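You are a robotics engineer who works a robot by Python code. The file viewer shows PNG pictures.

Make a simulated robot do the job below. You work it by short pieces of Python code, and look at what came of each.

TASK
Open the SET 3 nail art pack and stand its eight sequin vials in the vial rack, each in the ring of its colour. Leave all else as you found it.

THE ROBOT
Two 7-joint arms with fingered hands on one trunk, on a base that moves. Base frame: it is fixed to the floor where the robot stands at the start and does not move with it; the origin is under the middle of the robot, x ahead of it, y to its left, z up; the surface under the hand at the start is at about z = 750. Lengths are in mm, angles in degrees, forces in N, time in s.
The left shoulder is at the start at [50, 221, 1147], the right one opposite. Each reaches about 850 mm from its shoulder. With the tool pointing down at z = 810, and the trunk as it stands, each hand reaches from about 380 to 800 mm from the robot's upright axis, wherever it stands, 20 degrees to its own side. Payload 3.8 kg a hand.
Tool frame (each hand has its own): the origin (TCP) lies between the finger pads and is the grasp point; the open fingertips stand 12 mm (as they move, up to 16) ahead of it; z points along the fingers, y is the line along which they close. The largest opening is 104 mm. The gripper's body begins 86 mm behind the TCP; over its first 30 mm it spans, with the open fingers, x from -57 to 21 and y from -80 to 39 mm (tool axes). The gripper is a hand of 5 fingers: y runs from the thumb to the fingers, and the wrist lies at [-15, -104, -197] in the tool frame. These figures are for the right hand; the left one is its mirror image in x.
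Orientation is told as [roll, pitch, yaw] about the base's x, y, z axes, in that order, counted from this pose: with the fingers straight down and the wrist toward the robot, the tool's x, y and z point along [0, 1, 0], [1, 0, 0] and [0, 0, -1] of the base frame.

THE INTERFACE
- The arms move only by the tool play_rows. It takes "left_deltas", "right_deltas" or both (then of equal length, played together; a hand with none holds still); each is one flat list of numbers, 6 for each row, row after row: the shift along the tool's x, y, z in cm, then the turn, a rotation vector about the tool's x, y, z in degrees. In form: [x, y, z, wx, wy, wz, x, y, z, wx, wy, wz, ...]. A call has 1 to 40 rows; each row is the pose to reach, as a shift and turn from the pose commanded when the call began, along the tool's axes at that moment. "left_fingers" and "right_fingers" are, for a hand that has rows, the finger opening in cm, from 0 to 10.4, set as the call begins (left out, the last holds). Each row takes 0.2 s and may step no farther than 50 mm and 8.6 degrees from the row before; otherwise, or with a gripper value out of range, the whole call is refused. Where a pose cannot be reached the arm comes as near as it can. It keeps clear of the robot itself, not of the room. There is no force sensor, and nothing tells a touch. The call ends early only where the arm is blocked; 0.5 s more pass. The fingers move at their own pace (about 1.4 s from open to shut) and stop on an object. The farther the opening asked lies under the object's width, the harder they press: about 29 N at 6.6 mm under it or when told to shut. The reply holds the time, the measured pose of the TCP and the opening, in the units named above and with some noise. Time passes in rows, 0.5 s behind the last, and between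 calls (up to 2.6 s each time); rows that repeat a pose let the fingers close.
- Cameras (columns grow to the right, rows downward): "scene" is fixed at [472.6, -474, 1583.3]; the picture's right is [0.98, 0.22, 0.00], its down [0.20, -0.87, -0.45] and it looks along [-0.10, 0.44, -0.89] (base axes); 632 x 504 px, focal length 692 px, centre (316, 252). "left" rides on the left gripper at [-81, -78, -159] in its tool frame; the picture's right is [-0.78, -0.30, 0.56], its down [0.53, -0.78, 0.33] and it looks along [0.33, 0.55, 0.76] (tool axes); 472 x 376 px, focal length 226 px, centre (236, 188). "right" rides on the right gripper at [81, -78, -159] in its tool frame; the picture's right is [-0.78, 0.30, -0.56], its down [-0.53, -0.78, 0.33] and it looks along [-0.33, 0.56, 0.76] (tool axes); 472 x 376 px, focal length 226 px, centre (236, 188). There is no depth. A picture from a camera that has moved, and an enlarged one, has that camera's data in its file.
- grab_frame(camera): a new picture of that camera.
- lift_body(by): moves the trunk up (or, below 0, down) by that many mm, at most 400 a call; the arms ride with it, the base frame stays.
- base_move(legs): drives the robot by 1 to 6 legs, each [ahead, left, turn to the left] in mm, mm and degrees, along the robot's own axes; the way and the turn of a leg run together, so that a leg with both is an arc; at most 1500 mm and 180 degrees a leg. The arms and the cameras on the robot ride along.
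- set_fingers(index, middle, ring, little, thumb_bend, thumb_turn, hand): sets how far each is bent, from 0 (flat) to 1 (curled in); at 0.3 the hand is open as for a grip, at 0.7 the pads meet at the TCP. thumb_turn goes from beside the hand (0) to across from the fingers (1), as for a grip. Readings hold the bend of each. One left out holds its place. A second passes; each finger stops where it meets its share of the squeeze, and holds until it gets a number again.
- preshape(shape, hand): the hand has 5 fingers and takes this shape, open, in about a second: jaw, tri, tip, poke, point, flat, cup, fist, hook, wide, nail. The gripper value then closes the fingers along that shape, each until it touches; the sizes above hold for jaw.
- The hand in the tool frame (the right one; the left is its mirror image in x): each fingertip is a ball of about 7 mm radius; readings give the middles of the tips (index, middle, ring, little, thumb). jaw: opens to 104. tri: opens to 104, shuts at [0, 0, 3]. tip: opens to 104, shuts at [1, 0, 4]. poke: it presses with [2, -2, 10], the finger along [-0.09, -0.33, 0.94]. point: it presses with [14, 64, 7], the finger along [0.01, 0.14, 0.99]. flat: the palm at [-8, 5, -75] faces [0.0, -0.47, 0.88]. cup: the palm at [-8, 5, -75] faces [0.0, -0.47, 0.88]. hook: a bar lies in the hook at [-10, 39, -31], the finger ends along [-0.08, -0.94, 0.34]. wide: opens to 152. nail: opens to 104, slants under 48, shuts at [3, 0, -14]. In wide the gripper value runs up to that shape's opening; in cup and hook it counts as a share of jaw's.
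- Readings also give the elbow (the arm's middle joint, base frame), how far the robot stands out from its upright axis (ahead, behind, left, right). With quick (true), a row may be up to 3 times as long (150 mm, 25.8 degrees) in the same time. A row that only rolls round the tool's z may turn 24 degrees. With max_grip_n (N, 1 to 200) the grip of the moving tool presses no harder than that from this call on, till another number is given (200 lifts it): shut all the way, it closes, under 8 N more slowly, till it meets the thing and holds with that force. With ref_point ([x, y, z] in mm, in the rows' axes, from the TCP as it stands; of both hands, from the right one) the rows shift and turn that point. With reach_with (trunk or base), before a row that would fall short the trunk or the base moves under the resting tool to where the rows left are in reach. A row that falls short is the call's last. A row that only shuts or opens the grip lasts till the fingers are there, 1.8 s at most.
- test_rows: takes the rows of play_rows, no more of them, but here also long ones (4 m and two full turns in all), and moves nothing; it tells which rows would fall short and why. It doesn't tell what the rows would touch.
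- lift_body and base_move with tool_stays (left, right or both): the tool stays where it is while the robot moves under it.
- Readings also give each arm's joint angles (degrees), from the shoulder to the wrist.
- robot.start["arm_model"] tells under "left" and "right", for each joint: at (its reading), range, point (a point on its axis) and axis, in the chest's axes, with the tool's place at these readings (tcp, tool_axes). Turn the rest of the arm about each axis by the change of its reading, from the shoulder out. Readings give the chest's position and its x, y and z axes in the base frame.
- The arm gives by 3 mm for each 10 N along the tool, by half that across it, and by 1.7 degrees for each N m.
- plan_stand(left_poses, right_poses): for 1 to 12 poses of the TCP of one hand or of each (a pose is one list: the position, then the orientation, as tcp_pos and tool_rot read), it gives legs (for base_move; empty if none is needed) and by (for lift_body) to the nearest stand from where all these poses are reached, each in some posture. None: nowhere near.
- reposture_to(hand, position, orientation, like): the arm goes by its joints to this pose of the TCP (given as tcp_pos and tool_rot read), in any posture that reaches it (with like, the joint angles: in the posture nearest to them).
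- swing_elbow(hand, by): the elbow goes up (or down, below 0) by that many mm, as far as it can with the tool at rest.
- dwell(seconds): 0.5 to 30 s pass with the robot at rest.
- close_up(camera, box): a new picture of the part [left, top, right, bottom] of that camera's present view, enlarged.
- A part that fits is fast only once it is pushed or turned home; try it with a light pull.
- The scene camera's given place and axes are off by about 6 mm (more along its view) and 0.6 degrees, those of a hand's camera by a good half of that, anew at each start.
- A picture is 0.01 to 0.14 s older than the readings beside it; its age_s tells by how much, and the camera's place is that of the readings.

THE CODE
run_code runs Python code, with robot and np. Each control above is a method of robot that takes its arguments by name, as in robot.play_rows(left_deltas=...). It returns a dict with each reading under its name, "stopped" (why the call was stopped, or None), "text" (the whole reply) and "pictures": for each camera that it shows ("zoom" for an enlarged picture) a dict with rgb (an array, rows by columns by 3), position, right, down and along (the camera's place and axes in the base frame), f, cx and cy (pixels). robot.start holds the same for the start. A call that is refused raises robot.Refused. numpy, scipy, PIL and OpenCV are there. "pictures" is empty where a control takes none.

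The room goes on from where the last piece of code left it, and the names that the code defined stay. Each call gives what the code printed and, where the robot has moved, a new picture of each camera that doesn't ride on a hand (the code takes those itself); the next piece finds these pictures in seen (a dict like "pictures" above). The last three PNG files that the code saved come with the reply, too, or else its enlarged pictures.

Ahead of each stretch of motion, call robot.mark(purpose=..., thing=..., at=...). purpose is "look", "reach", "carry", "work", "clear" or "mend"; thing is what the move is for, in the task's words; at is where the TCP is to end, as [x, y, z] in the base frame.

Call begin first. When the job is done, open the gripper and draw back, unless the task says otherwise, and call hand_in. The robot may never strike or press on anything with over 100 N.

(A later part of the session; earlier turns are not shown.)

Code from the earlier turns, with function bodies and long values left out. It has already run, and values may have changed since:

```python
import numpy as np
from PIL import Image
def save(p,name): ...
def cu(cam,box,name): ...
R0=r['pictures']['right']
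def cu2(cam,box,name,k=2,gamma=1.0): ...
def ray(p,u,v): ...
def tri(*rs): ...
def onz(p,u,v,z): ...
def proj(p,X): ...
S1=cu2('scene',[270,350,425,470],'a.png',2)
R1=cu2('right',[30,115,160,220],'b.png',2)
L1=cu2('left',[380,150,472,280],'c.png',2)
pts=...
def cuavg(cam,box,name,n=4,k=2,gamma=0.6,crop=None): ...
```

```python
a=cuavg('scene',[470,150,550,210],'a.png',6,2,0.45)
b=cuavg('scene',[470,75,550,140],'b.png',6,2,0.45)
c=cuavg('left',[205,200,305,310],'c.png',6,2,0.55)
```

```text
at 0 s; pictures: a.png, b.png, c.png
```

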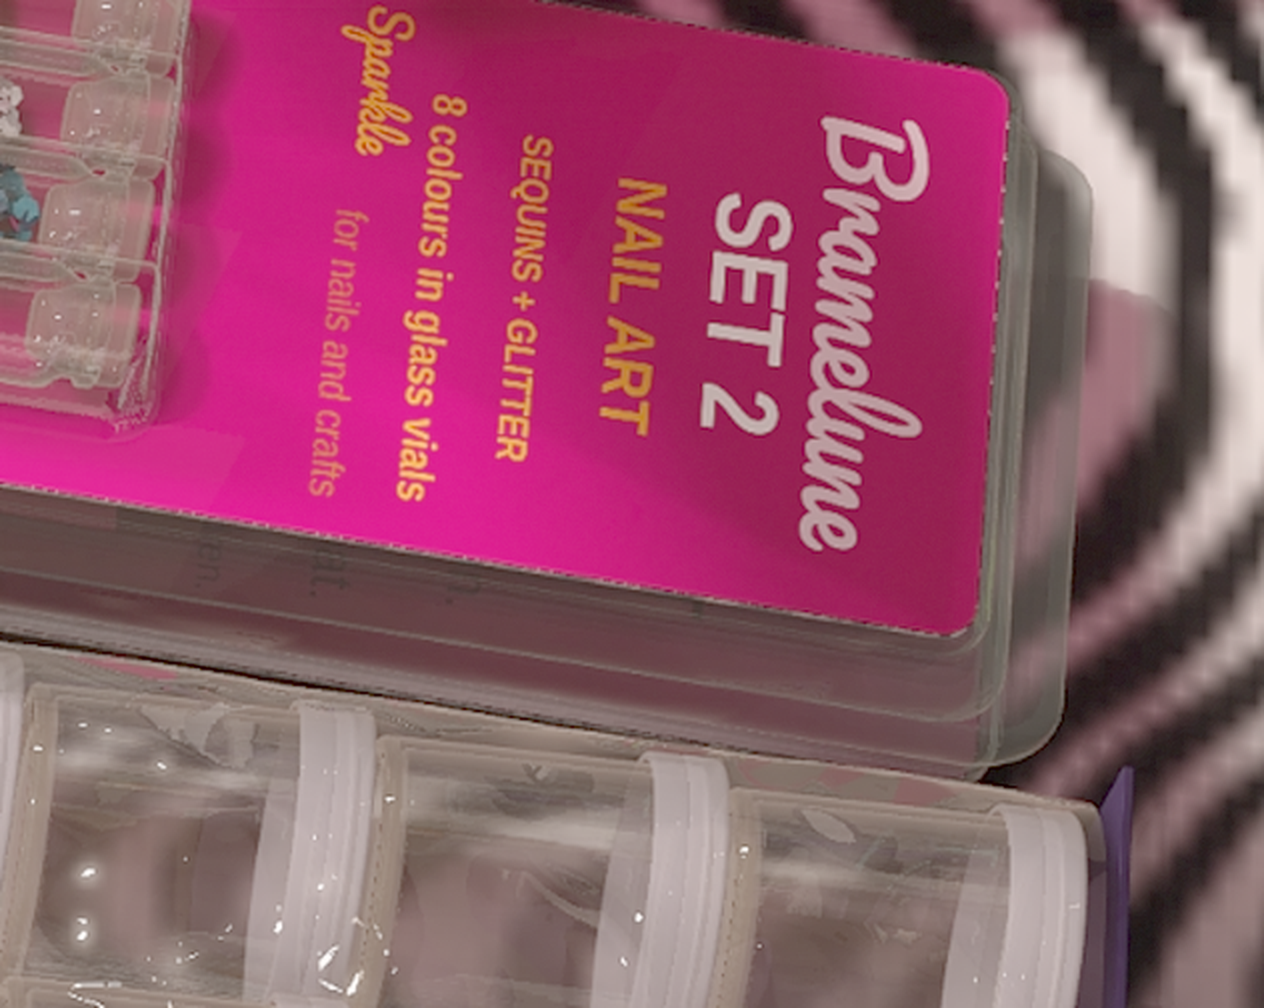

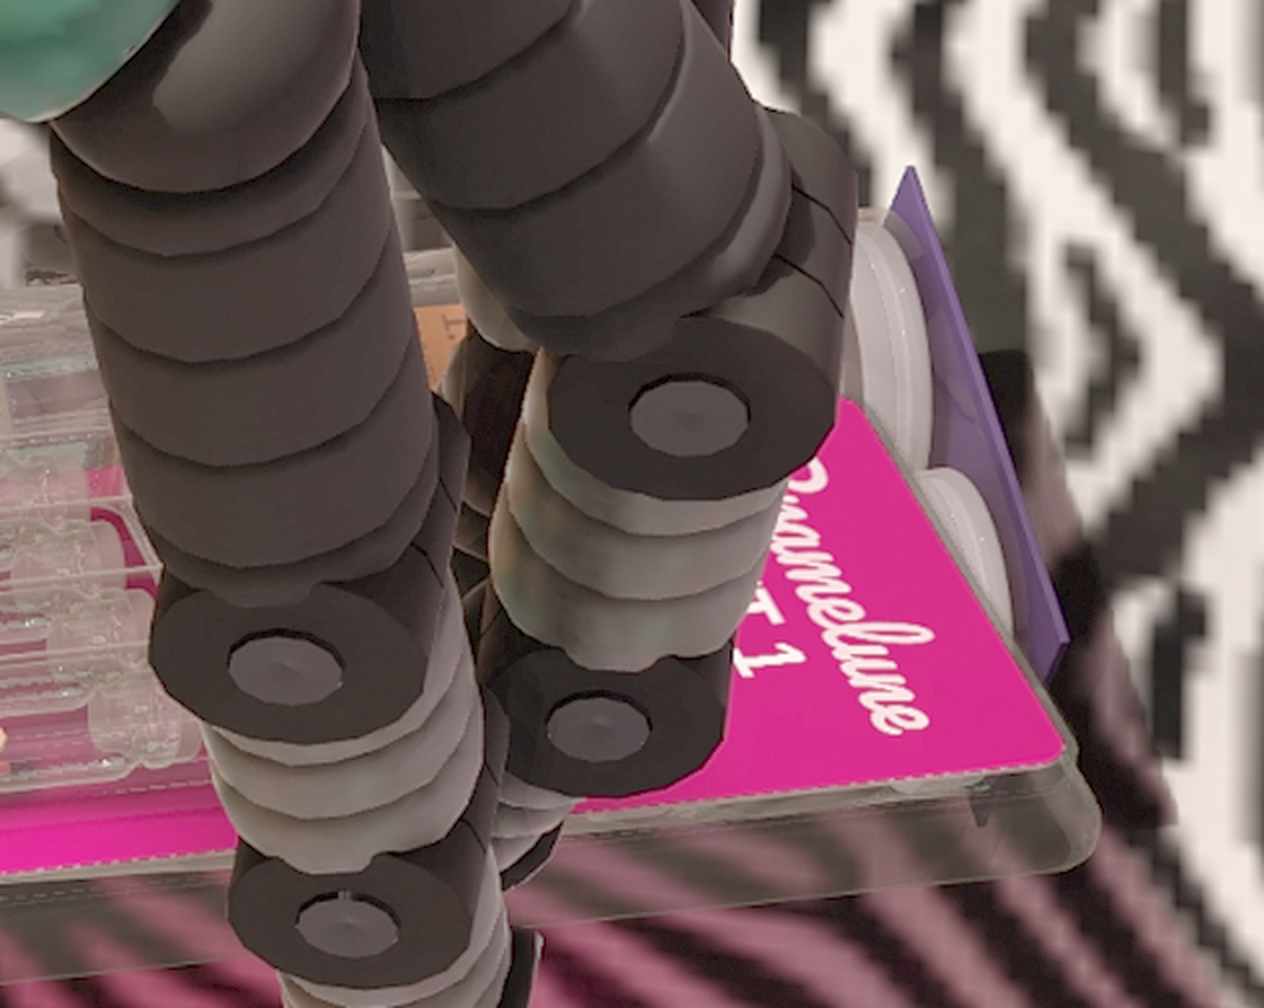

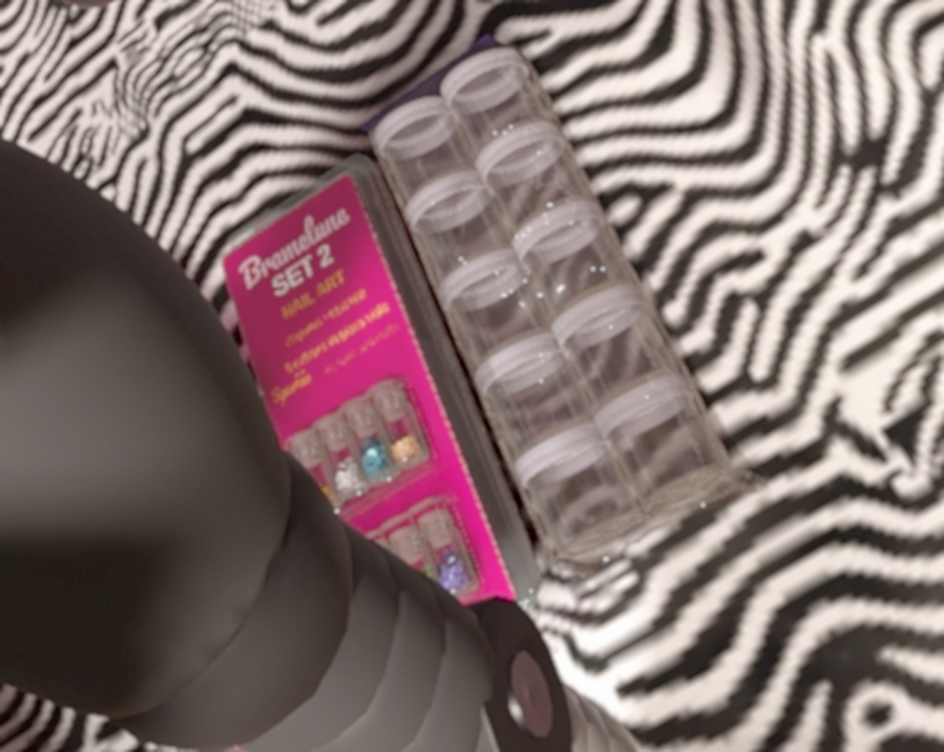

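```python
from scipy.spatial.transform import Rotation as Rot, Slerp
R0m=np.array([[0,1,0],[1,0,0],[0,0,-1]],float).T
def RPY(r,p,y): return Rot.from_euler('xyz',[r,p,y],degrees=True).as_matrix()@R0m
def toRPY(R): return Rot.from_matrix(R@R0m.T).as_euler('xyz',degrees=True).round(1)
def Rzy(z,y):
    z=np.array(z,float);z/=np.linalg.norm(z);y=np.array(y,float);y=y-z*(y@z);y/=np.linalg.norm(y)
    return np.array([np.cross(y,z),y,z]).T
def rot(ax,deg): 
    ax=np.array(ax,float); return Rot.from_rotvec(ax/np.linalg.norm(ax)*np.radians(deg)).as_matrix()
last=dict(robot.start)
cmd={h:(np.array(last[h+'_tcp_pos'],float),RPY(*last[h+'_tool_rot'])) for h in('left','right')}
def meas(h,r=None):
    r=r or last
    return np.array(r[h+'_tcp_pos'],float),RPY(*r[h+'_tool_rot'])
def path(start,wps,vmax=40,wmax=7.5,ease=True,n=None):
    """poses along waypoints, constant pace with soft start and end"""
    P=[start]+list(wps); seg=[]
    for (p0,Ra),(p1,Rb) in zip(P[:-1],P[1:]):
        a=np.degrees(Rot.from_matrix(Ra.T@Rb).magnitude())
        seg.append(max(np.linalg.norm(np.array(p1)-p0)/vmax,a/wmax,1e-6))
    T=sum(seg); cs=np.r_[0,np.cumsum(seg)]
    if n is None: n=int(np.ceil(T+(1 if ease and T>1 else 0)))
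    w=np.ones(n)
    if ease and n>2: w[0]=0.55; w[-1]=0.45
    s=np.cumsum(w)/w.sum()*T
    out=[]
    for t in s:
        i=min(np.searchsorted(cs,t-1e-9,side='right')-1,len(seg)-1); f=(t-cs[i])/seg[i]
        p=np.array(P[i][0],float)*(1-f)+np.array(P[i+1][0],float)*f
        R=P[i][1]@Rot.from_rotvec(Rot.from_matrix(P[i][1].T@P[i+1][1]).as_rotvec()*f).as_matrix()
        out.append((p,R))
    return out
def rows(h,poses):
    p0,Ra=cmd[h]; o=[]
    for p,R in poses:
        o+=list(Ra.T@(np.array(p,float)-p0)/10)+list(np.degrees(Rot.from_matrix(Ra.T@R).as_rotvec()))
    return [round(float(x),4) for x in o]
def show(r,hs=('left','right')):
    print('t',r.get('clock'),'stopped',r.get('stopped'))
    for h in hs:
        p,R=meas(h,r)
        print(h,p,r[h+'_tool_rot'],'gap',r[h+'_finger_gap'],'err',(p-cmd[h][0]).round(1),round(np.degrees(Rot.from_matrix(cmd[h][1].T@R).magnitude()),1),'q',r[h+'_joint angles'],'elb',r[h+'_elbow'])
def play(left=None,right=None,lf=None,rf=None,quiet=False,**kw):
    global last
    n=max(len(left or []),len(right or []))
    a={}
    for h,ps,f in(('left',left,lf),('right',right,rf)):
        if ps:
            ps=list(ps)+[ps[-1]]*(n-len(ps))
            a[h+'_deltas']=rows(h,ps)
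            if f is not None: a[h+'_fingers']=f/10
    r=robot.play_rows(**a,**kw); last=r
    for h,ps in(('left',left),('right',right)):
        if ps: cmd[h]=(np.array(ps[-1][0],float),ps[-1][1])
    if r['stopped']:
        print(r['text'])
    if not quiet: show(r,[h for h,ps in(('left',left),('right',right)) if ps])
    return r
def test(h,poses):
    r=robot.test_rows(**{h+'_deltas':rows(h,poses)}); print(r['text']); return r
# table edge
for uv in [(238,30),(150,530),(75,960)]: print(onz(S1,*uv,750))
for n,(s,r) in pts.items(): print(n,onz(S1,*s,758),onz(R1,*r,758))
for pitch in(-60,-75,-90):
    test('right',path(cmd['right'],[((325,-250,755),RPY(0,pitch,-12))]))
```

```text
[ 391.4 -208.5  750. ]
[ 396.4 -286.4  750. ]
[ 400.5 -348.5  750. ]
cardTR [ 397.9 -222.1  758. ] [ 398.4 -213.3  758. ]
cardTL [ 385.4 -281.6  758. ] [ 384.9 -272.5  758. ]
cardBR [ 542.2 -254.7  758. ] [ 544.5 -245.   758. ]
cardBL [ 528.6 -314.1  758. ] [ 530.4 -305.3  758. ]
three [ 416.1 -246.1  758. ] [ 414.6 -236.2  758. ]
dark1 [ 515.1 -310.5  758. ] [ 515.4 -302.2  758. ]
dark2 [ 530.8 -303.9  758. ] [ 532.1 -295.1  758. ]
orange [ 488.1 -254.9  758. ] [ 492.3 -245.4  758. ]
pink [ 517.1 -296.2  758. ] [ 521.8 -287.3  758. ]
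right hand would fall short: row 3, 4, 5, 6, 7, 8, 9, 10 (row 3: joint 4 at its end (1 is at the shoulder); short by 30.0 mm and 7.0 degrees; another posture of the arm reaches the last pose; with reach_with the robot looks for a place from which the rows are in reach)
right fingertips at the last pose, as now bent (base frame): [[358.0, -252.0, 803.0], [355.0, -269.0, 803.0], [349.0, -285.0, 805.0], [328.0, -296.0, 813.0], [298.0, -245.0, 702.0]]
right hand would fall short: row 3, 4, 5, 6, 7, 8, 9, 10, 11, 12 (row 3: joint 4 at its end (1 is at the shoulder); short by 22.0 mm and 6.0 degrees; another posture of the arm reaches the last pose; with reach_with the robot looks for a place from which the rows are in reach)
right fingertips at the last pose, as now bent (base frame): [[344.0, -249.0, 810.0], [342.0, -266.0, 810.0], [335.0, -282.0, 811.0], [313.0, -292.0, 814.0], [312.0, -248.0, 697.0]]
right hand would fall short: row 3, 4, 5, 6, 7, 8, 9, 10, 11, 12, 13, 14 (row 3: joint 4 at its end (1 is at the shoulder); short by 16.0 mm and 5.0 degrees; another posture of the arm reaches the last pose; with reach_with the robot looks for a place from which the rows are in reach)
right fingertips at the last pose, as now bent (base frame): [[330.0, -246.0, 812.0], [327.0, -263.0, 813.0], [320.0, -279.0, 813.0], [298.0, -289.0, 811.0], [327.0, -252.0, 695.0]]
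at 0 s; pictures: scene
```

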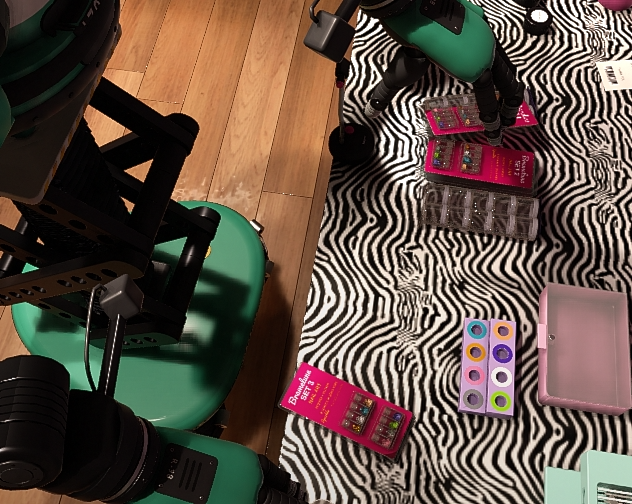

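```python
AM=robot.start['arm_model']
def chest(r=None):
    r=r or last
    return np.array(r['chest position'],float),np.array(r['chest axes'],float).T
def fk(h,q,ch=None,full=False):
    m=AM[h]; c,C=ch or chest()
    R=np.eye(3);t=np.zeros(3);P=[];Ax=[]
    for i in range(7):
        a=np.array(m['axis'][i]);a=a/np.linalg.norm(a);p=np.array(m['point'][i])
        P.append(c+C@(R@p+t));Ax.append(C@R@a)
        Ri=Rot.from_rotvec(a*np.radians(q[i]-m['at'][i])).as_matrix()
        t=R@(p-Ri@p)+t;R=R@Ri
    p=c+C@(R@np.array(m['tcp'])+t);Rt=C@R@np.array(m['tool_axes']).T
    return (p,Rt,np.array(P),np.array(Ax)) if full else (p,Rt)
for h in('left','right'): 
    p,R,P,Ax=fk(h,last[h+'_joint angles'],full=True);print(p.round(1),toRPY(R));print(P.round(0));print((R.T@(P[5]-p)).round(0),(R.T@(P[6]-p)).round(0),(R.T@Ax[6]).round(2))
from scipy.optimize import least_squares
def ik(h,p,R,q0,ch=None,wq=0.02,marg=3):
    rg=np.array(AM[h]['range']);lo=rg[:,0]+marg;hi=rg[:,1]-marg
    q0=np.clip(np.array(q0,float),lo+.01,hi-.01)
    def f(q):
        a,b=fk(h,q,ch)
        return np.r_[a-p,np.degrees(Rot.from_matrix(b@R.T).as_rotvec())*3,wq*(q-q0)]
    s=least_squares(f,q0,bounds=(lo,hi),max_nfev=60)
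    return s.x,np.linalg.norm(s.fun[:6])
def iks(h,p,R,ch=None,n=14,seed=0):
    rng=np.random.default_rng(seed);rg=np.array(AM[h]['range']);o=[]
    for i in range(n):
        q,e=ik(h,np.array(p,float),R,rg[:,0]+(rg[:,1]-rg[:,0])*(0.15+0.7*rng.random(7)),ch)
        if e<1.5:o.append(q)
    o.sort(key=lambda q:fk(h,q,ch,True)[2][3][2])
    for q in o: print(q.round(0),'elbow',fk(h,q,ch,True)[2][3].round(0),'wrist',fk(h,q,ch,True)[2][5].round(0))
    return o
import time;t=time.time()
o=iks('right',(325,-250,755),RPY(0,-75,-12));print(time.time()-t)
```

```text
[ 493.1  -51.5 1067.6] [-0.  -0.   0.1]
[[  49.  152. 1147.]
 [  49.  221. 1147.]
 [ 133.  231. 1121.]
 [ 334.  229. 1077.]
 [ 371.  143. 1133.]
 [ 389.  -36. 1265.]
 [ 422.  -36. 1221.]]
[  15. -104. -197.] [  15.  -71. -153.] [-0.  -0.6 -0.8]
[ 384.3 -399.6  966. ] [-0.  -0.   0.1]
[[  49. -152. 1147.]
 [  49. -221. 1147.]
 [  22. -289. 1195.]
 [ -14. -460. 1305.]
 [  88. -463. 1266.]
 [ 280. -415. 1163.]
 [ 313. -415. 1119.]]
[ -15. -105. -197.] [ -15.  -71. -153.] [-0.   0.6  0.8]
[-37.  -9.   6. 100.   1.  58.  -3.] elbow [-135. -181.  922.] wrist [ 109. -219.  705.]
[-35. -20.  15. 100. -15.  59.  10.] elbow [-119. -129.  925.] wrist [ 109. -219.  705.]
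[-35. -20.  15. 100. -15.  59.  10.] elbow [-119. -129.  925.] wrist [ 109. -219.  705.]
[-35. -20.  15. 100. -15.  59.  10.] elbow [-119. -129.  925.] wrist [ 109. -219.  705.]
[-22.  41. -40. 100.  63.  83. -43.] elbow [ -50. -396.  933.] wrist [ 109. -219.  705.]
[  17.   53.  -91.  100.  -92. -109.  130.] elbow [  79. -437.  950.] wrist [ 109. -219.  705.]
[ 23.  53. -99. 100.  91. 112. -50.] elbow [  96. -436.  953.] wrist [ 109. -219.  705.]
1.4908204078674316
at 0 s; pictures: none, as the robot has not moved
```

```python
for uv in [(180,208),(213,225),(246,240),(233,275),(160,248),(303,105),(340,95),(305,296)]: print(uv,onz(R0,*uv,765),onz(R0,*uv,750))
a=cu2('right',[140,140,320,300],'a.png',2)
def simq(h,poses,q=None):
    q=np.array(q if q is not None else last[h+'_joint angles'])
    for p,R in poses:
        q,e=ik(h,np.array(p,float),R,q); P=fk(h,q,None,True)[2]
        print(np.round(p),q.round(0),round(e,1),'elb',P[3].round(0),'wr',P[5].round(0))
    return q
ps=path(cmd['right'],[((360,-370,870),RPY(0,-15,0)),((330,-330,790),RPY(0,-45,0)),((325,-290,755),RPY(0,-62,5))])
simq('right',ps); test('right',ps)
```

```text
(180, 208) [ 466.3 -392.4  765. ] [ 473.  -395.4  750. ]
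(213, 225) [ 470.3 -460.2  765. ] [ 477.2 -466.1  750. ]
(246, 240) [ 478.6 -536.1  765. ] [ 485.7 -545.1  750. ]
(233, 275) [ 407.7 -531.2  765. ] [ 411.9 -540.   750. ]
(160, 248) [ 393.1 -393.8  765. ] [ 396.7 -396.9  750. ]
(303, 105) [1008.3 -597.1  765. ] [1037.7 -608.7  750. ]
(340, 95) [1290.4 -777.4  765. ] [1331.6 -796.5  750. ]
(305, 296) [ 437.9 -714.4  765. ] [ 443.4 -730.9  750. ]
[ 379. -393.  946.] [ 40. 128. -50. 137.  77. -24.  39.] 0.0 elb [ -20. -465. 1294.] wr [ 264. -408. 1138.]
[ 370. -382.  909.] [ 55. 122. -71. 141.  47. -24.  56.] 1.2 elb [ -40. -483. 1244.] wr [ 237. -398. 1088.]
[ 361. -371.  872.] [ 72. 119. -96. 141.  20. -22.  69.] 7.3 elb [ -57. -490. 1196.] wr [ 214. -396. 1035.]
[ 353. -361.  851.] [  95.  124. -125.  141.   -5.  -19.   76.] 8.0 elb [ -97. -476. 1136.] wr [ 185. -386.  990.]
[ 346. -351.  831.] [ 108.  132. -144.  141.  -34.  -19.   89.] 0.1 elb [-129. -448. 1093.] wr [ 157. -366.  952.]
[ 338. -341.  811.] [  90.  113. -144.  136.  -74.  -43.  133.] 0.0 elb [ -52. -496. 1137.] wr [ 136. -356.  906.]
[ 331. -331.  792.] [  77.   96. -144.  129.  -79.  -68.  141.] 0.0 elb [  29. -513. 1129.] wr [ 118. -346.  859.]
[ 328. -314.  776.] [  70.   82. -144.  122.  -81.  -85.  144.] 0.0 elb [  89. -508. 1098.] wr [ 109. -337.  817.]
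[ 326. -298.  762.] [  62.   70. -142.  113.  -82.  -98.  145.] 0.0 elb [ 129. -490. 1060.] wr [ 105. -328.  775.]
[ 325. -290.  755.] [  59.   66. -141.  109.  -82. -103.  145.] 0.0 elb [ 140. -480. 1043.] wr [ 104. -324.  755.]
every row is in reach
right fingertips at the last pose, as now bent (base frame): [[355.0, -283.0, 804.0], [358.0, -299.0, 805.0], [356.0, -317.0, 806.0], [339.0, -333.0, 814.0], [300.0, -293.0, 701.0]]
at 0 s; pictures: scene, a.png
```

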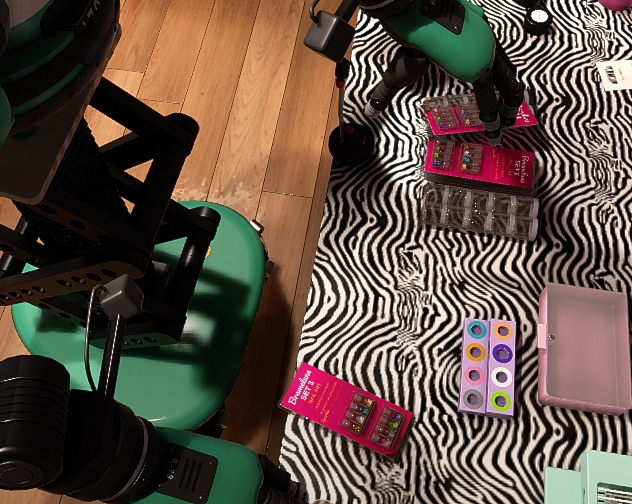

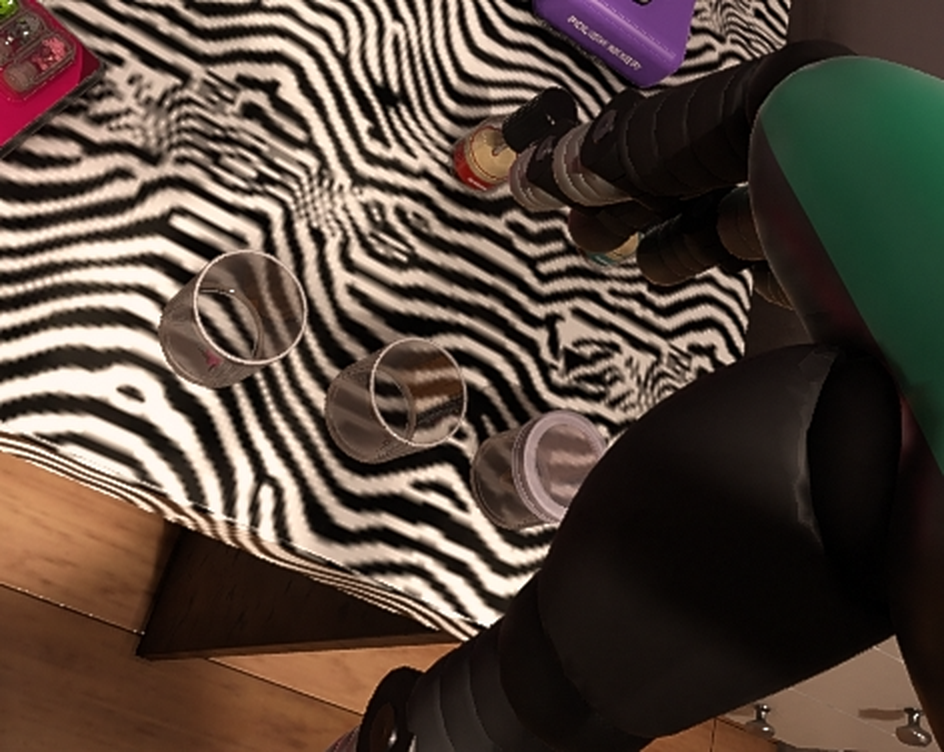

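```python
TIPS=np.array([[6,59,3],[-11,59,4],[-28,60,0],[-43,57,-19],[0,-60,2]],float)
def jsim(h,q1,q0=None,n=10):
    q0=np.array(q0 if q0 is not None else last[h+'_joint angles'])
    T=TIPS*([1,1,1] if h=='right' else [-1,1,1]); cam=np.array([81 if h=='right' else -81,-78,-159])
    for s in np.linspace(0,1,n+1):
        p,R,P,_=fk(h,q0+(np.array(q1)-q0)*s,None,True); t=p+T@R.T
        print(round(s,1),p.round(0),toRPY(R),'idx',t[0].round(0),'th',t[4].round(0),'cam',(p+R@cam).round(0),'elb',P[3].round(0))
tp=np.array([335,-258,760.]);tR=RPY(0,-75,-10)
q,e=ik('right',tp,tR,[-22,41,-40,100,63,83,-43]);print(q,e)
jsim('right',q)
S0=seen['scene']
for z in(400,500,600,700):print(onz(S0,215,215,z),onz(S0,185,335,z),onz(S0,180,120,z),onz(S0,150,250,z))
```

```text
[-21.78919598  43.2355569  -39.15755215 100.64796982  63.66200776
  81.87369958 -41.78305148] 0.0005428308052148481
0.0 [ 384. -400.  966.] [-0.  -0.   0.1] idx [ 443. -394.  963.] th [ 324. -400.  964.] cam [ 306. -319. 1125.] elb [ -14. -460. 1305.]
0.1 [ 421. -365.  938.] [ 3.2 -7.2 10.5] idx [ 477. -348.  943.] th [ 362. -376.  929.] cam [ 311. -312. 1091.] elb [  17. -483. 1276.]
0.2 [ 447. -330.  913.] [  5.4 -15.9  18.1] idx [ 500. -306.  927.] th [ 393. -348.  894.] cam [ 313. -305. 1051.] elb [  43. -499. 1240.]
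0.3 [ 465. -298.  890.] [  6.6 -25.5  23. ] idx [ 513. -271.  913.] th [ 416. -319.  862.] cam [ 310. -297. 1007.] elb [  61. -510. 1199.]
0.4 [ 475. -272.  869.] [  6.9 -35.4  25.2] idx [ 517. -245.  902.] th [ 432. -292.  833.] cam [ 303. -285.  961.] elb [  71. -514. 1154.]
0.5 [ 476. -253.  850.] [  6.6 -45.1  24.7] idx [ 513. -229.  890.] th [ 439. -270.  806.] cam [ 292. -269.  913.] elb [  71. -511. 1108.]
0.6 [ 468. -242.  832.] [  6.1 -54.1  21.5] idx [ 500. -223.  878.] th [ 437. -254.  782.] cam [ 277. -249.  867.] elb [  63. -502. 1063.]
0.7 [ 452. -239.  814.] [  5.6 -61.8  15.7] idx [ 479. -225.  864.] th [ 426. -246.  760.] cam [ 257. -226.  823.] elb [  46. -487. 1022.]
0.8 [ 424. -242.  795.] [  5.1 -67.9   7.5] idx [ 448. -233.  849.] th [ 404. -245.  739.] cam [ 234. -200.  785.] elb [  21. -466.  987.]
0.9 [ 385. -250.  776.] [  4.  -72.3  -1.9] idx [ 406. -244.  832.] th [ 369. -249.  719.] cam [ 208. -174.  752.] elb [  -9. -439.  959.]
1.0 [ 335. -258.  760.] [ -0. -75. -10.] idx [ 354. -255.  816.] th [ 322. -256.  702.] cam [ 178. -148.  726.] elb [ -43. -407.  940.]
[131.8 139.7 400. ] [ 149.2 -111.1  400. ] [ -5.5 345.2 400. ] [ 32.1  38.5 400. ]
[160.6  87.8 500. ] [ 176.6 -141.8  500. ] [ 34.9 276.  500. ] [ 69.4  -4.8 500. ]
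[189.4  36.  600. ] [ 203.9 -172.5  600. ] [ 75.3 206.8 600. ] [106.6 -48.1 600. ]
[218.2 -15.9 700. ] [ 231.2 -203.1  700. ] [115.7 137.5 700. ] [143.8 -91.4 700. ]
at 0 s; pictures: none, as the robot has not moved
```

```python
tp=np.array([340,-262,835.]);tR=RPY(0,-62,-10)
q,e=ik('right',tp,tR,[-15,50,-39,110,63,70,-40]);print(q.round(0),e)
jsim('right',q)
```

```text
[-33.  62. -32. 130.  86.  76. -58.] 0.011172295805237906
0.0 [ 384. -400.  966.] [-0.  -0.   0.1] idx [ 443. -394.  963.] th [ 324. -400.  964.] cam [ 306. -319. 1125.] elb [ -14. -460. 1305.]
0.1 [ 403. -349.  933.] [ 3.5 -4.7 12.5] idx [ 459. -330.  935.] th [ 345. -362.  926.] cam [ 299. -299. 1090.] elb [  17. -478. 1284.]
0.2 [ 413. -300.  907.] [  6.4 -11.7  21.9] idx [ 465. -272.  916.] th [ 359. -321.  892.] cam [ 288. -282. 1054.] elb [  42. -493. 1258.]
0.3 [ 417. -254.  888.] [  8.3 -20.4  27.9] idx [ 464. -222.  906.] th [ 368. -280.  865.] cam [ 274. -266. 1019.] elb [  61. -503. 1226.]
0.4 [ 418. -217.  876.] [  9.3 -29.9  30.6] idx [ 459. -185.  904.] th [ 373. -243.  845.] cam [ 259. -248.  985.] elb [  72. -510. 1190.]
0.5 [ 416. -192.  871.] [  9.7 -39.3  29.9] idx [ 453. -163.  907.] th [ 376. -214.  831.] cam [ 243. -230.  953.] elb [  74. -513. 1154.]
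0.6 [ 412. -180.  868.] [  9.8 -47.8  25.6] idx [ 446. -156.  910.] th [ 377. -196.  822.] cam [ 228. -209.  925.] elb [  67. -512. 1117.]
0.7 [ 405. -182.  865.] [  9.7 -54.6  18.2] idx [ 437. -165.  912.] th [ 374. -192.  814.] cam [ 214. -190.  900.] elb [  52. -508. 1083.]
0.8 [ 394. -199.  858.] [  9.1 -59.4   8.5] idx [ 424. -188.  908.] th [ 365. -202.  806.] cam [ 202. -172.  878.] elb [  30. -499. 1054.]
0.9 [ 373. -226.  848.] [  6.4 -61.8  -1.6] idx [ 403. -221.  899.] th [ 346. -225.  795.] cam [ 191. -158.  859.] elb [ 1.000e+00 -4.860e+02  1.031e+03]
1.0 [ 340. -262.  835.] [  0. -62. -10.] idx [ 371. -261.  886.] th [ 314. -257.  781.] cam [ 180. -151.  841.] elb [ -32. -470. 1015.]
at 0 s; pictures: none, as the robot has not moved
```

```python
def repo(h,p,R,like=None):
    global last
    a=dict(hand=h,position=[float(x) for x in p],orientation=[float(x) for x in Rot.from_matrix(R@R0m.T).as_euler('xyz',degrees=True)])
    if like is not None:a['like']=[float(x) for x in like]
    r=robot.reposture_to(**a);last=r;cmd[h]=(np.array(p,float),R);show(r,[h]);return r
def gf(cam,name,k=2,gamma=0.8):
    p=dict(robot.grab_frame(camera=cam)['pictures'][cam])
    x=((np.array(p['rgb'])/255.)**gamma*255).astype(np.uint8)
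    im=Image.fromarray(x); im=im.resize((im.width*k,im.height*k),Image.LANCZOS); im.save(name);p['k']=k
    return p
def camnow(cam):
    p=dict(robot.grab_frame(camera=cam)['pictures'][cam]);return p
def look(cam,X,size,name,n=1,k=2,gamma=0.8):
    """enlarged picture around point X, size mm wide"""
    p=camnow(cam);u,v=proj(p,X);d=(np.array(X)-p['position'])@p['along']
    H,W=p['rgb'].shape[:2]
    w=min(max(size*p['f']/d,W/8),W);hh=w*H/W
    l=np.clip(u-w/2,0,W-w);t=np.clip(v-hh/2,0,H-hh)
    return cuavg(cam,[int(l),int(t),int(l+w),int(t+hh)],name,n,k,gamma)
robot.mark(purpose='reach',thing='SET 3 nail art pack',at=[340,-262,835])
repo('right',tp,tR,q)
R3=gf('right','a.png')
R4=look('right',[395,-250,755],110,'b.png',3)
R5=look('right',[500,-270,760],130,'c.png',3)
```

```text
t 2.8 stopped None
right [ 339.7 -262.3  834.5] [-0.4, -61.9, -9.8] gap 103.6 err [-0.3 -0.3 -0.5] 0.3 q [-34.0, 60.8, -30.8, 129.8, 85.3, 75.3, -58.3] elb [-33.9, -469.5, 1013.4]
at 3 s; pictures: scene, a.png, b.png, c.png
```

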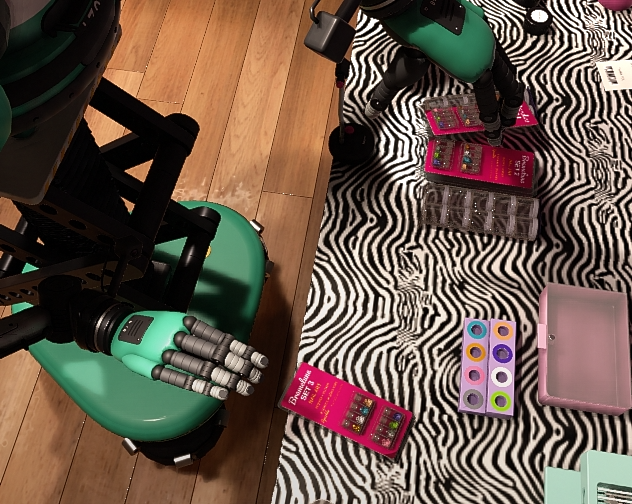

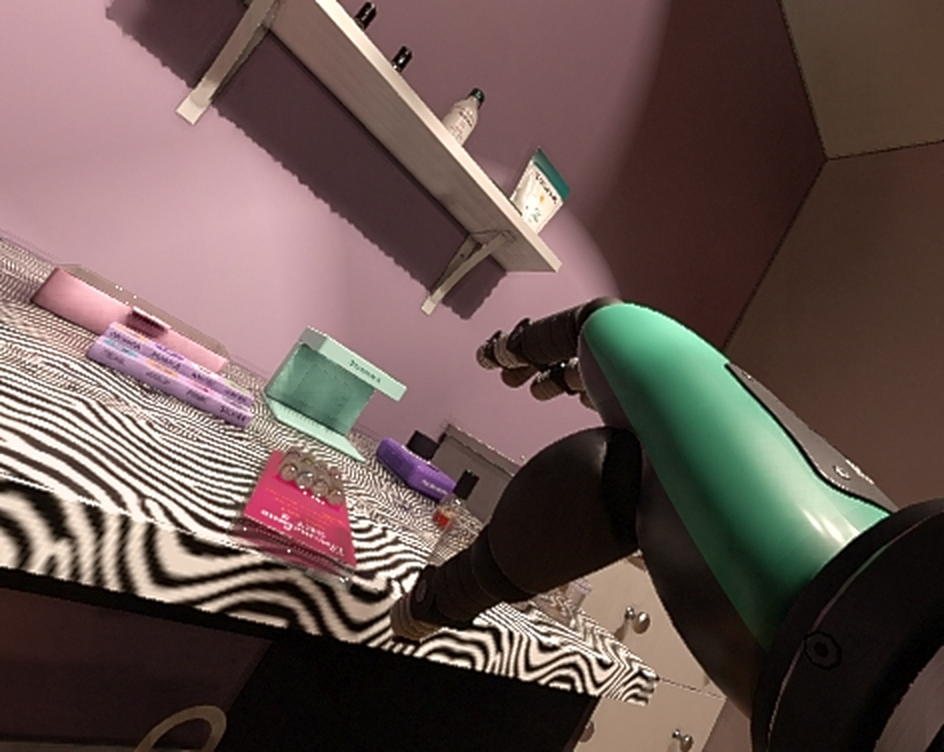

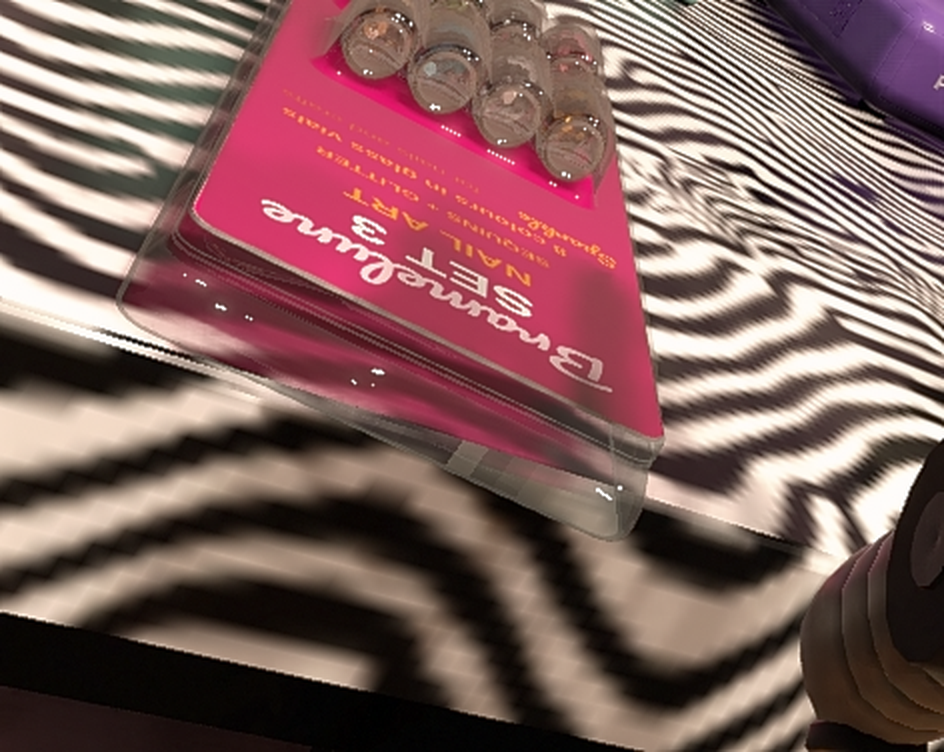

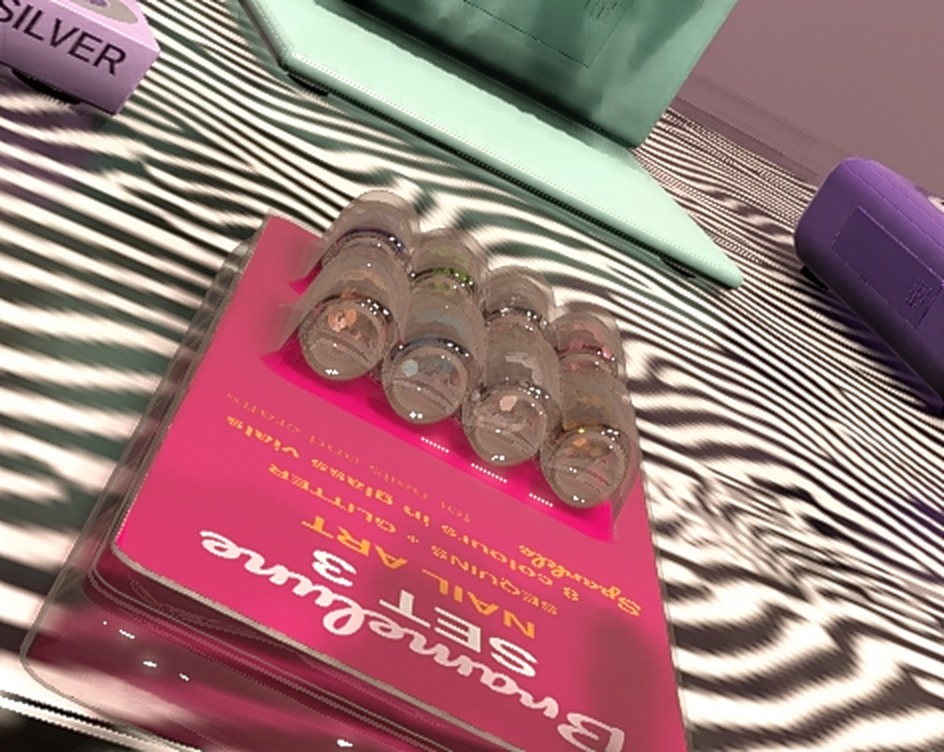

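```python
robot.mark(purpose='reach',thing='SET 3 nail art pack',at=[348,-264,780])
ps=path(cmd['right'],[((348,-264,780),RPY(0,-73,-10))],vmax=30)
play(right=ps)
R6=look('right',[395,-250,757],90,'a.png',4)
R7=look('right',[470,-265,757],90,'b.png',4)
print(R6['position'])
```

```text
t 3.8 stopped None
right [ 348.3 -263.5  780.1] [0.7, -73.2, -10.8] gap 103.6 err [0.3 0.5 0.1] 0.3 q [-22.9, 47.4, -37.7, 107.2, 68.4, 79.4, -45.0] elb [-39.0, -423.4, 953.5]
[ 191.3 -154.3  750.7]
at 4 s; pictures: scene, a.png, b.png
```

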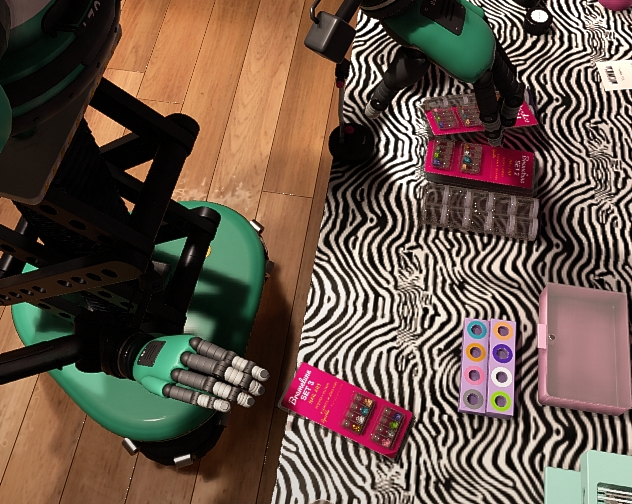

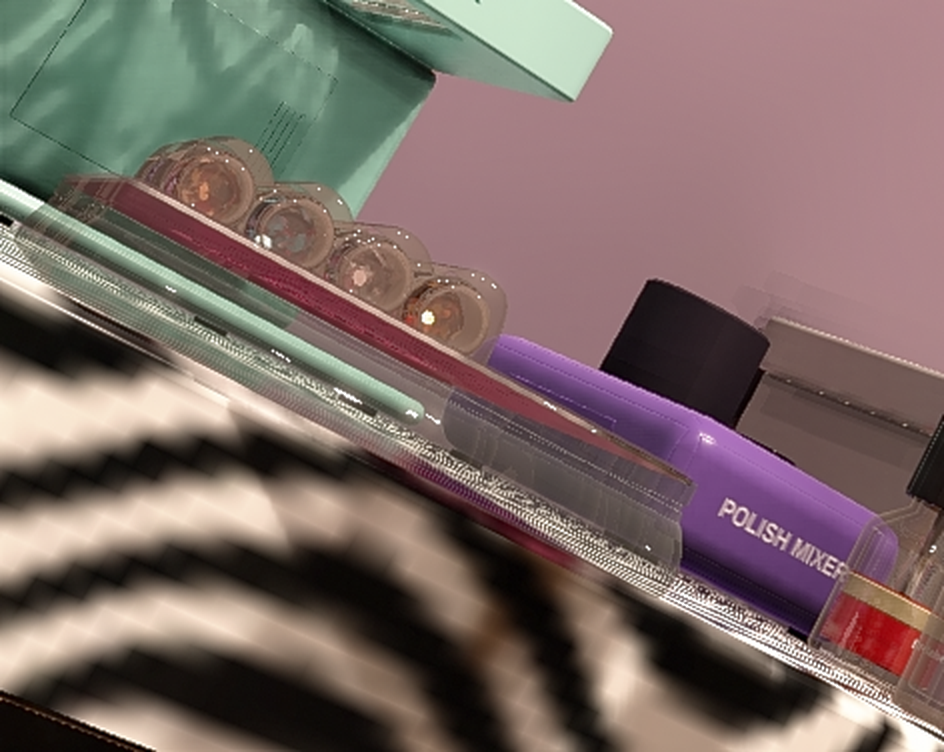

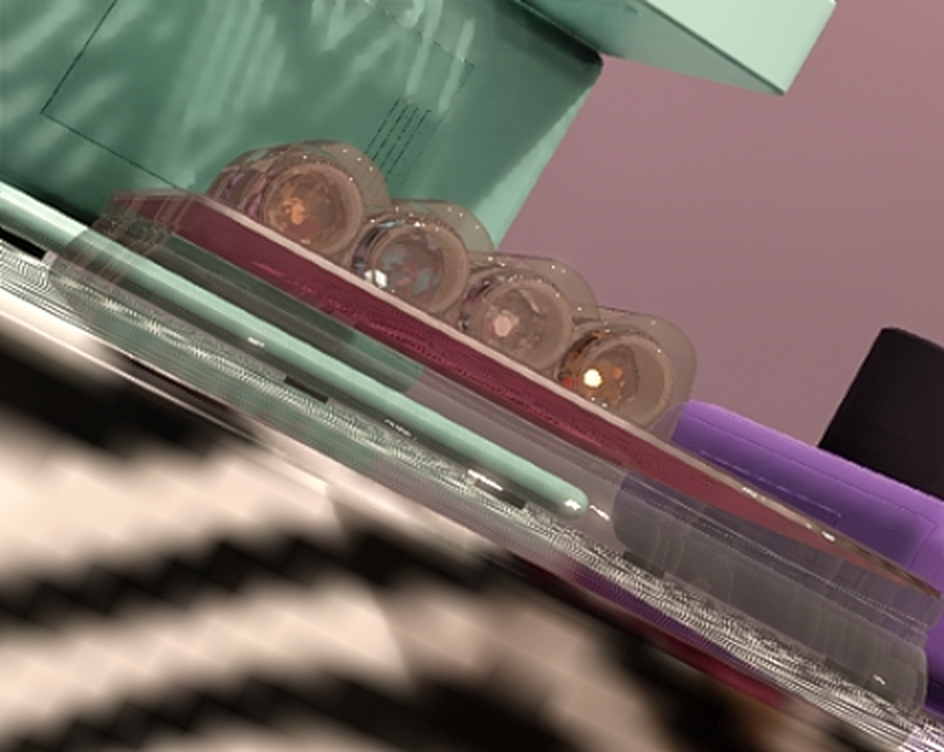

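```python
import cv2
def level(p,X,size,name,W=1400,H=700,gamma=0.8,up=(0,0,1),grid=None):
    o=np.array(p['position'],float);a=np.array(X,float)-o;d=np.linalg.norm(a);a/=d
    r=np.cross(a,up);r/=np.linalg.norm(r);dn=np.cross(a,r);f=W*d/size
    u,v=np.meshgrid(np.arange(W)+.5,np.arange(H)+.5)
    D=a+r*((u-W/2)/f)[...,None]+dn*((v-H/2)/f)[...,None]
    z=D@p['along'];mx=p['cx']+p['f']*(D@p['right'])/z-.5;my=p['cy']+p['f']*(D@p['down'])/z-.5
    x=cv2.remap(np.array(p['rgb']).astype(np.float32),mx.astype(np.float32),my.astype(np.float32),cv2.INTER_CUBIC)
    x=((np.clip(x,0,255)/255)**gamma*255).astype(np.uint8);Image.fromarray(x).save(name)
    return dict(position=o,along=a,right=r,down=dn,f=f,cx=W/2,cy=H/2,rgb=x,k=1)
R6=look('right',[392,-246,757],85,'a.png',8)
V6=level(R6,[392,-246,757],85,'a.png',gamma=0.7)
V4=level(R4,[395,-246,757],90,'b.png',gamma=0.7)
R8=look('right',[388,-275,757],50,'c.png',8)
V8=level(R8,[388,-275,757],35,'c.png',gamma=0.7)
```

```text
at 4 s; pictures: a.png, b.png, c.png
```

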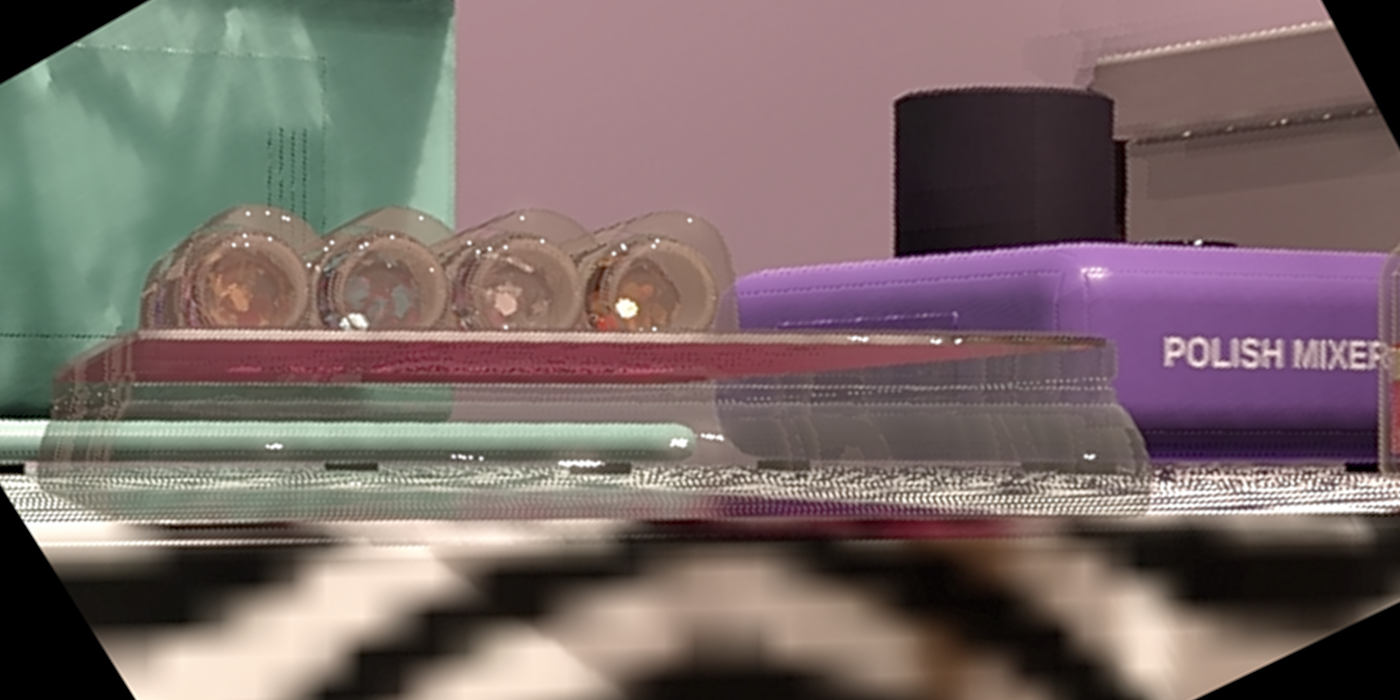

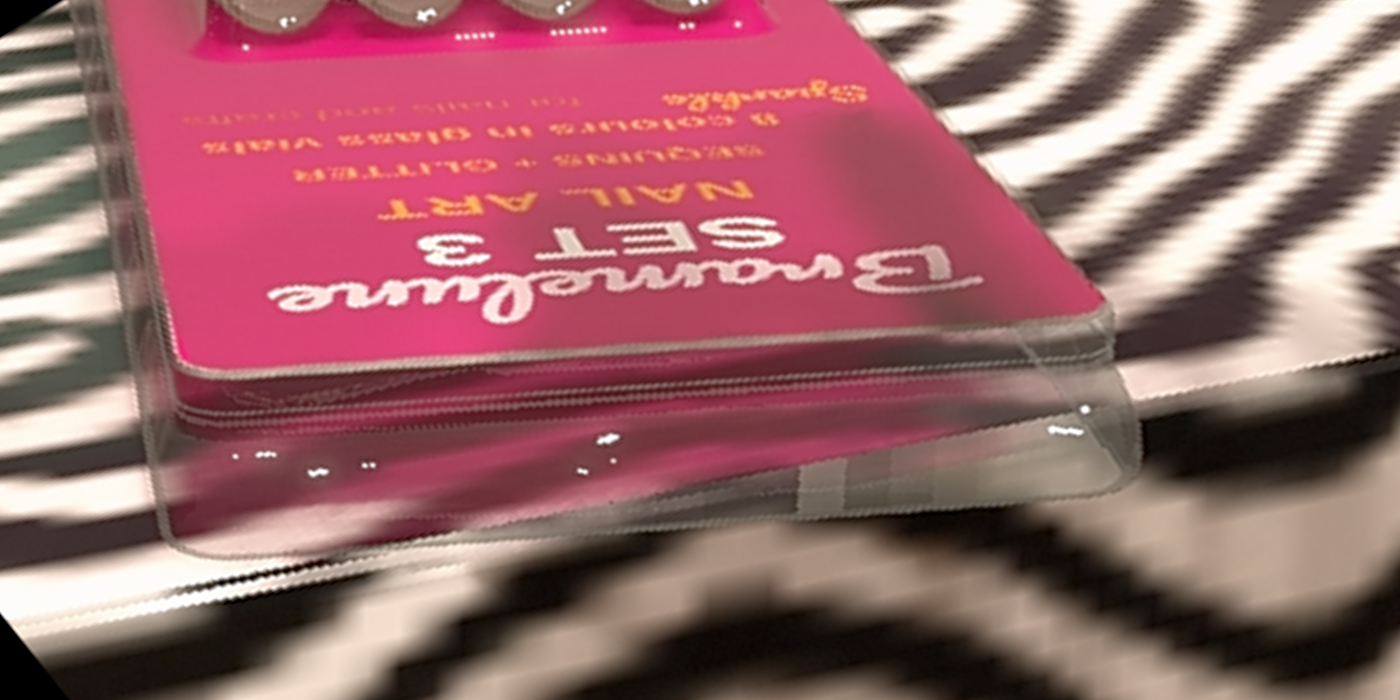

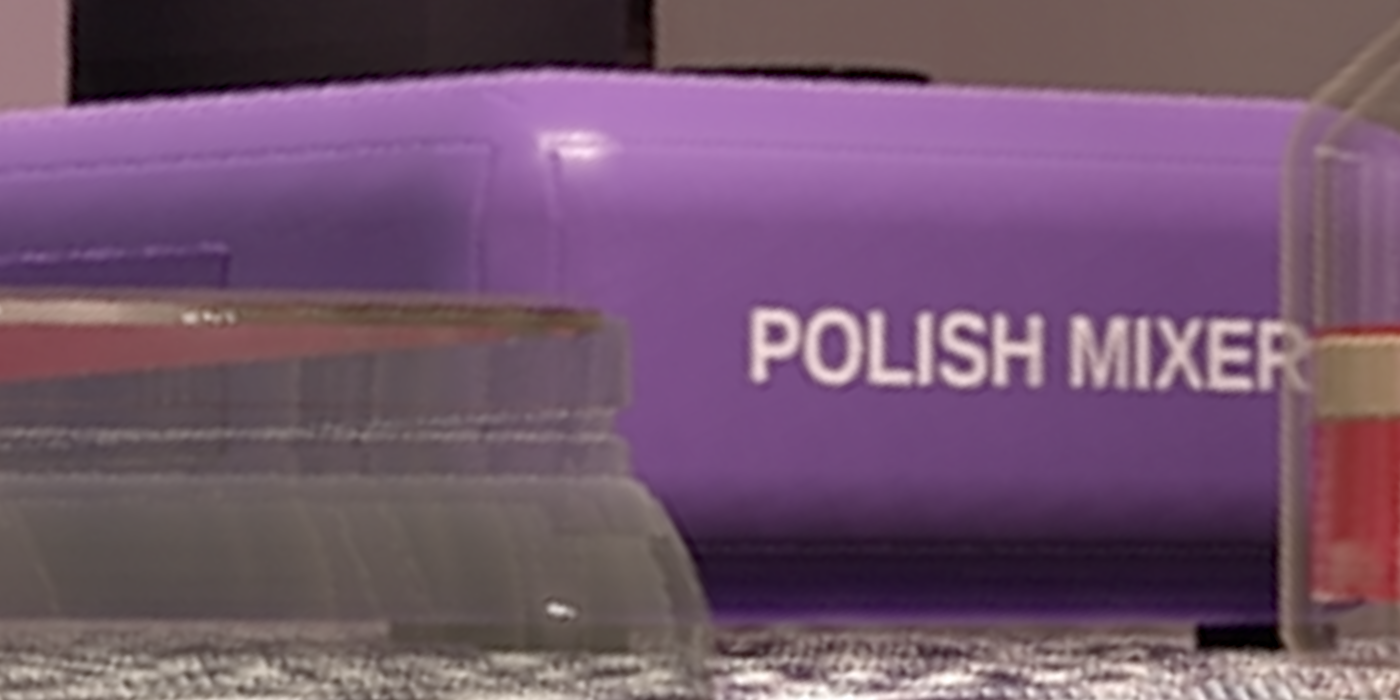

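```python
robot.mark(purpose='reach',thing='SET 3 nail art pack',at=[356,-264,764])
ps=path(cmd['right'],[((356,-264,764),RPY(0,-82,-10))],vmax=30)
play(right=ps)
R9=look('right',[392,-246,755],95,'a.png',8)
print(R9['position'])
V9=level(R9,[392,-246,755],85,'a.png',gamma=0.6)
R10=look('right',[388,-270,755],50,'c.png',8)
V10=level(R10,[388,-268,755],45,'c.png',gamma=0.6)
```

```text
t 4.9 stopped None
right [ 355.6 -264.6  762.9] [1.4, -82.0, -11.5] gap 103.6 err [-0.4 -0.6 -1.1] 0.2 q [-15.9, 40.6, -40.1, 93.5, 60.0, 85.9, -37.9] elb [-22.8, -397.2, 923.3]
[ 205.3 -156.3  708. ]
at 5 s; pictures: scene, a.png, c.png
```

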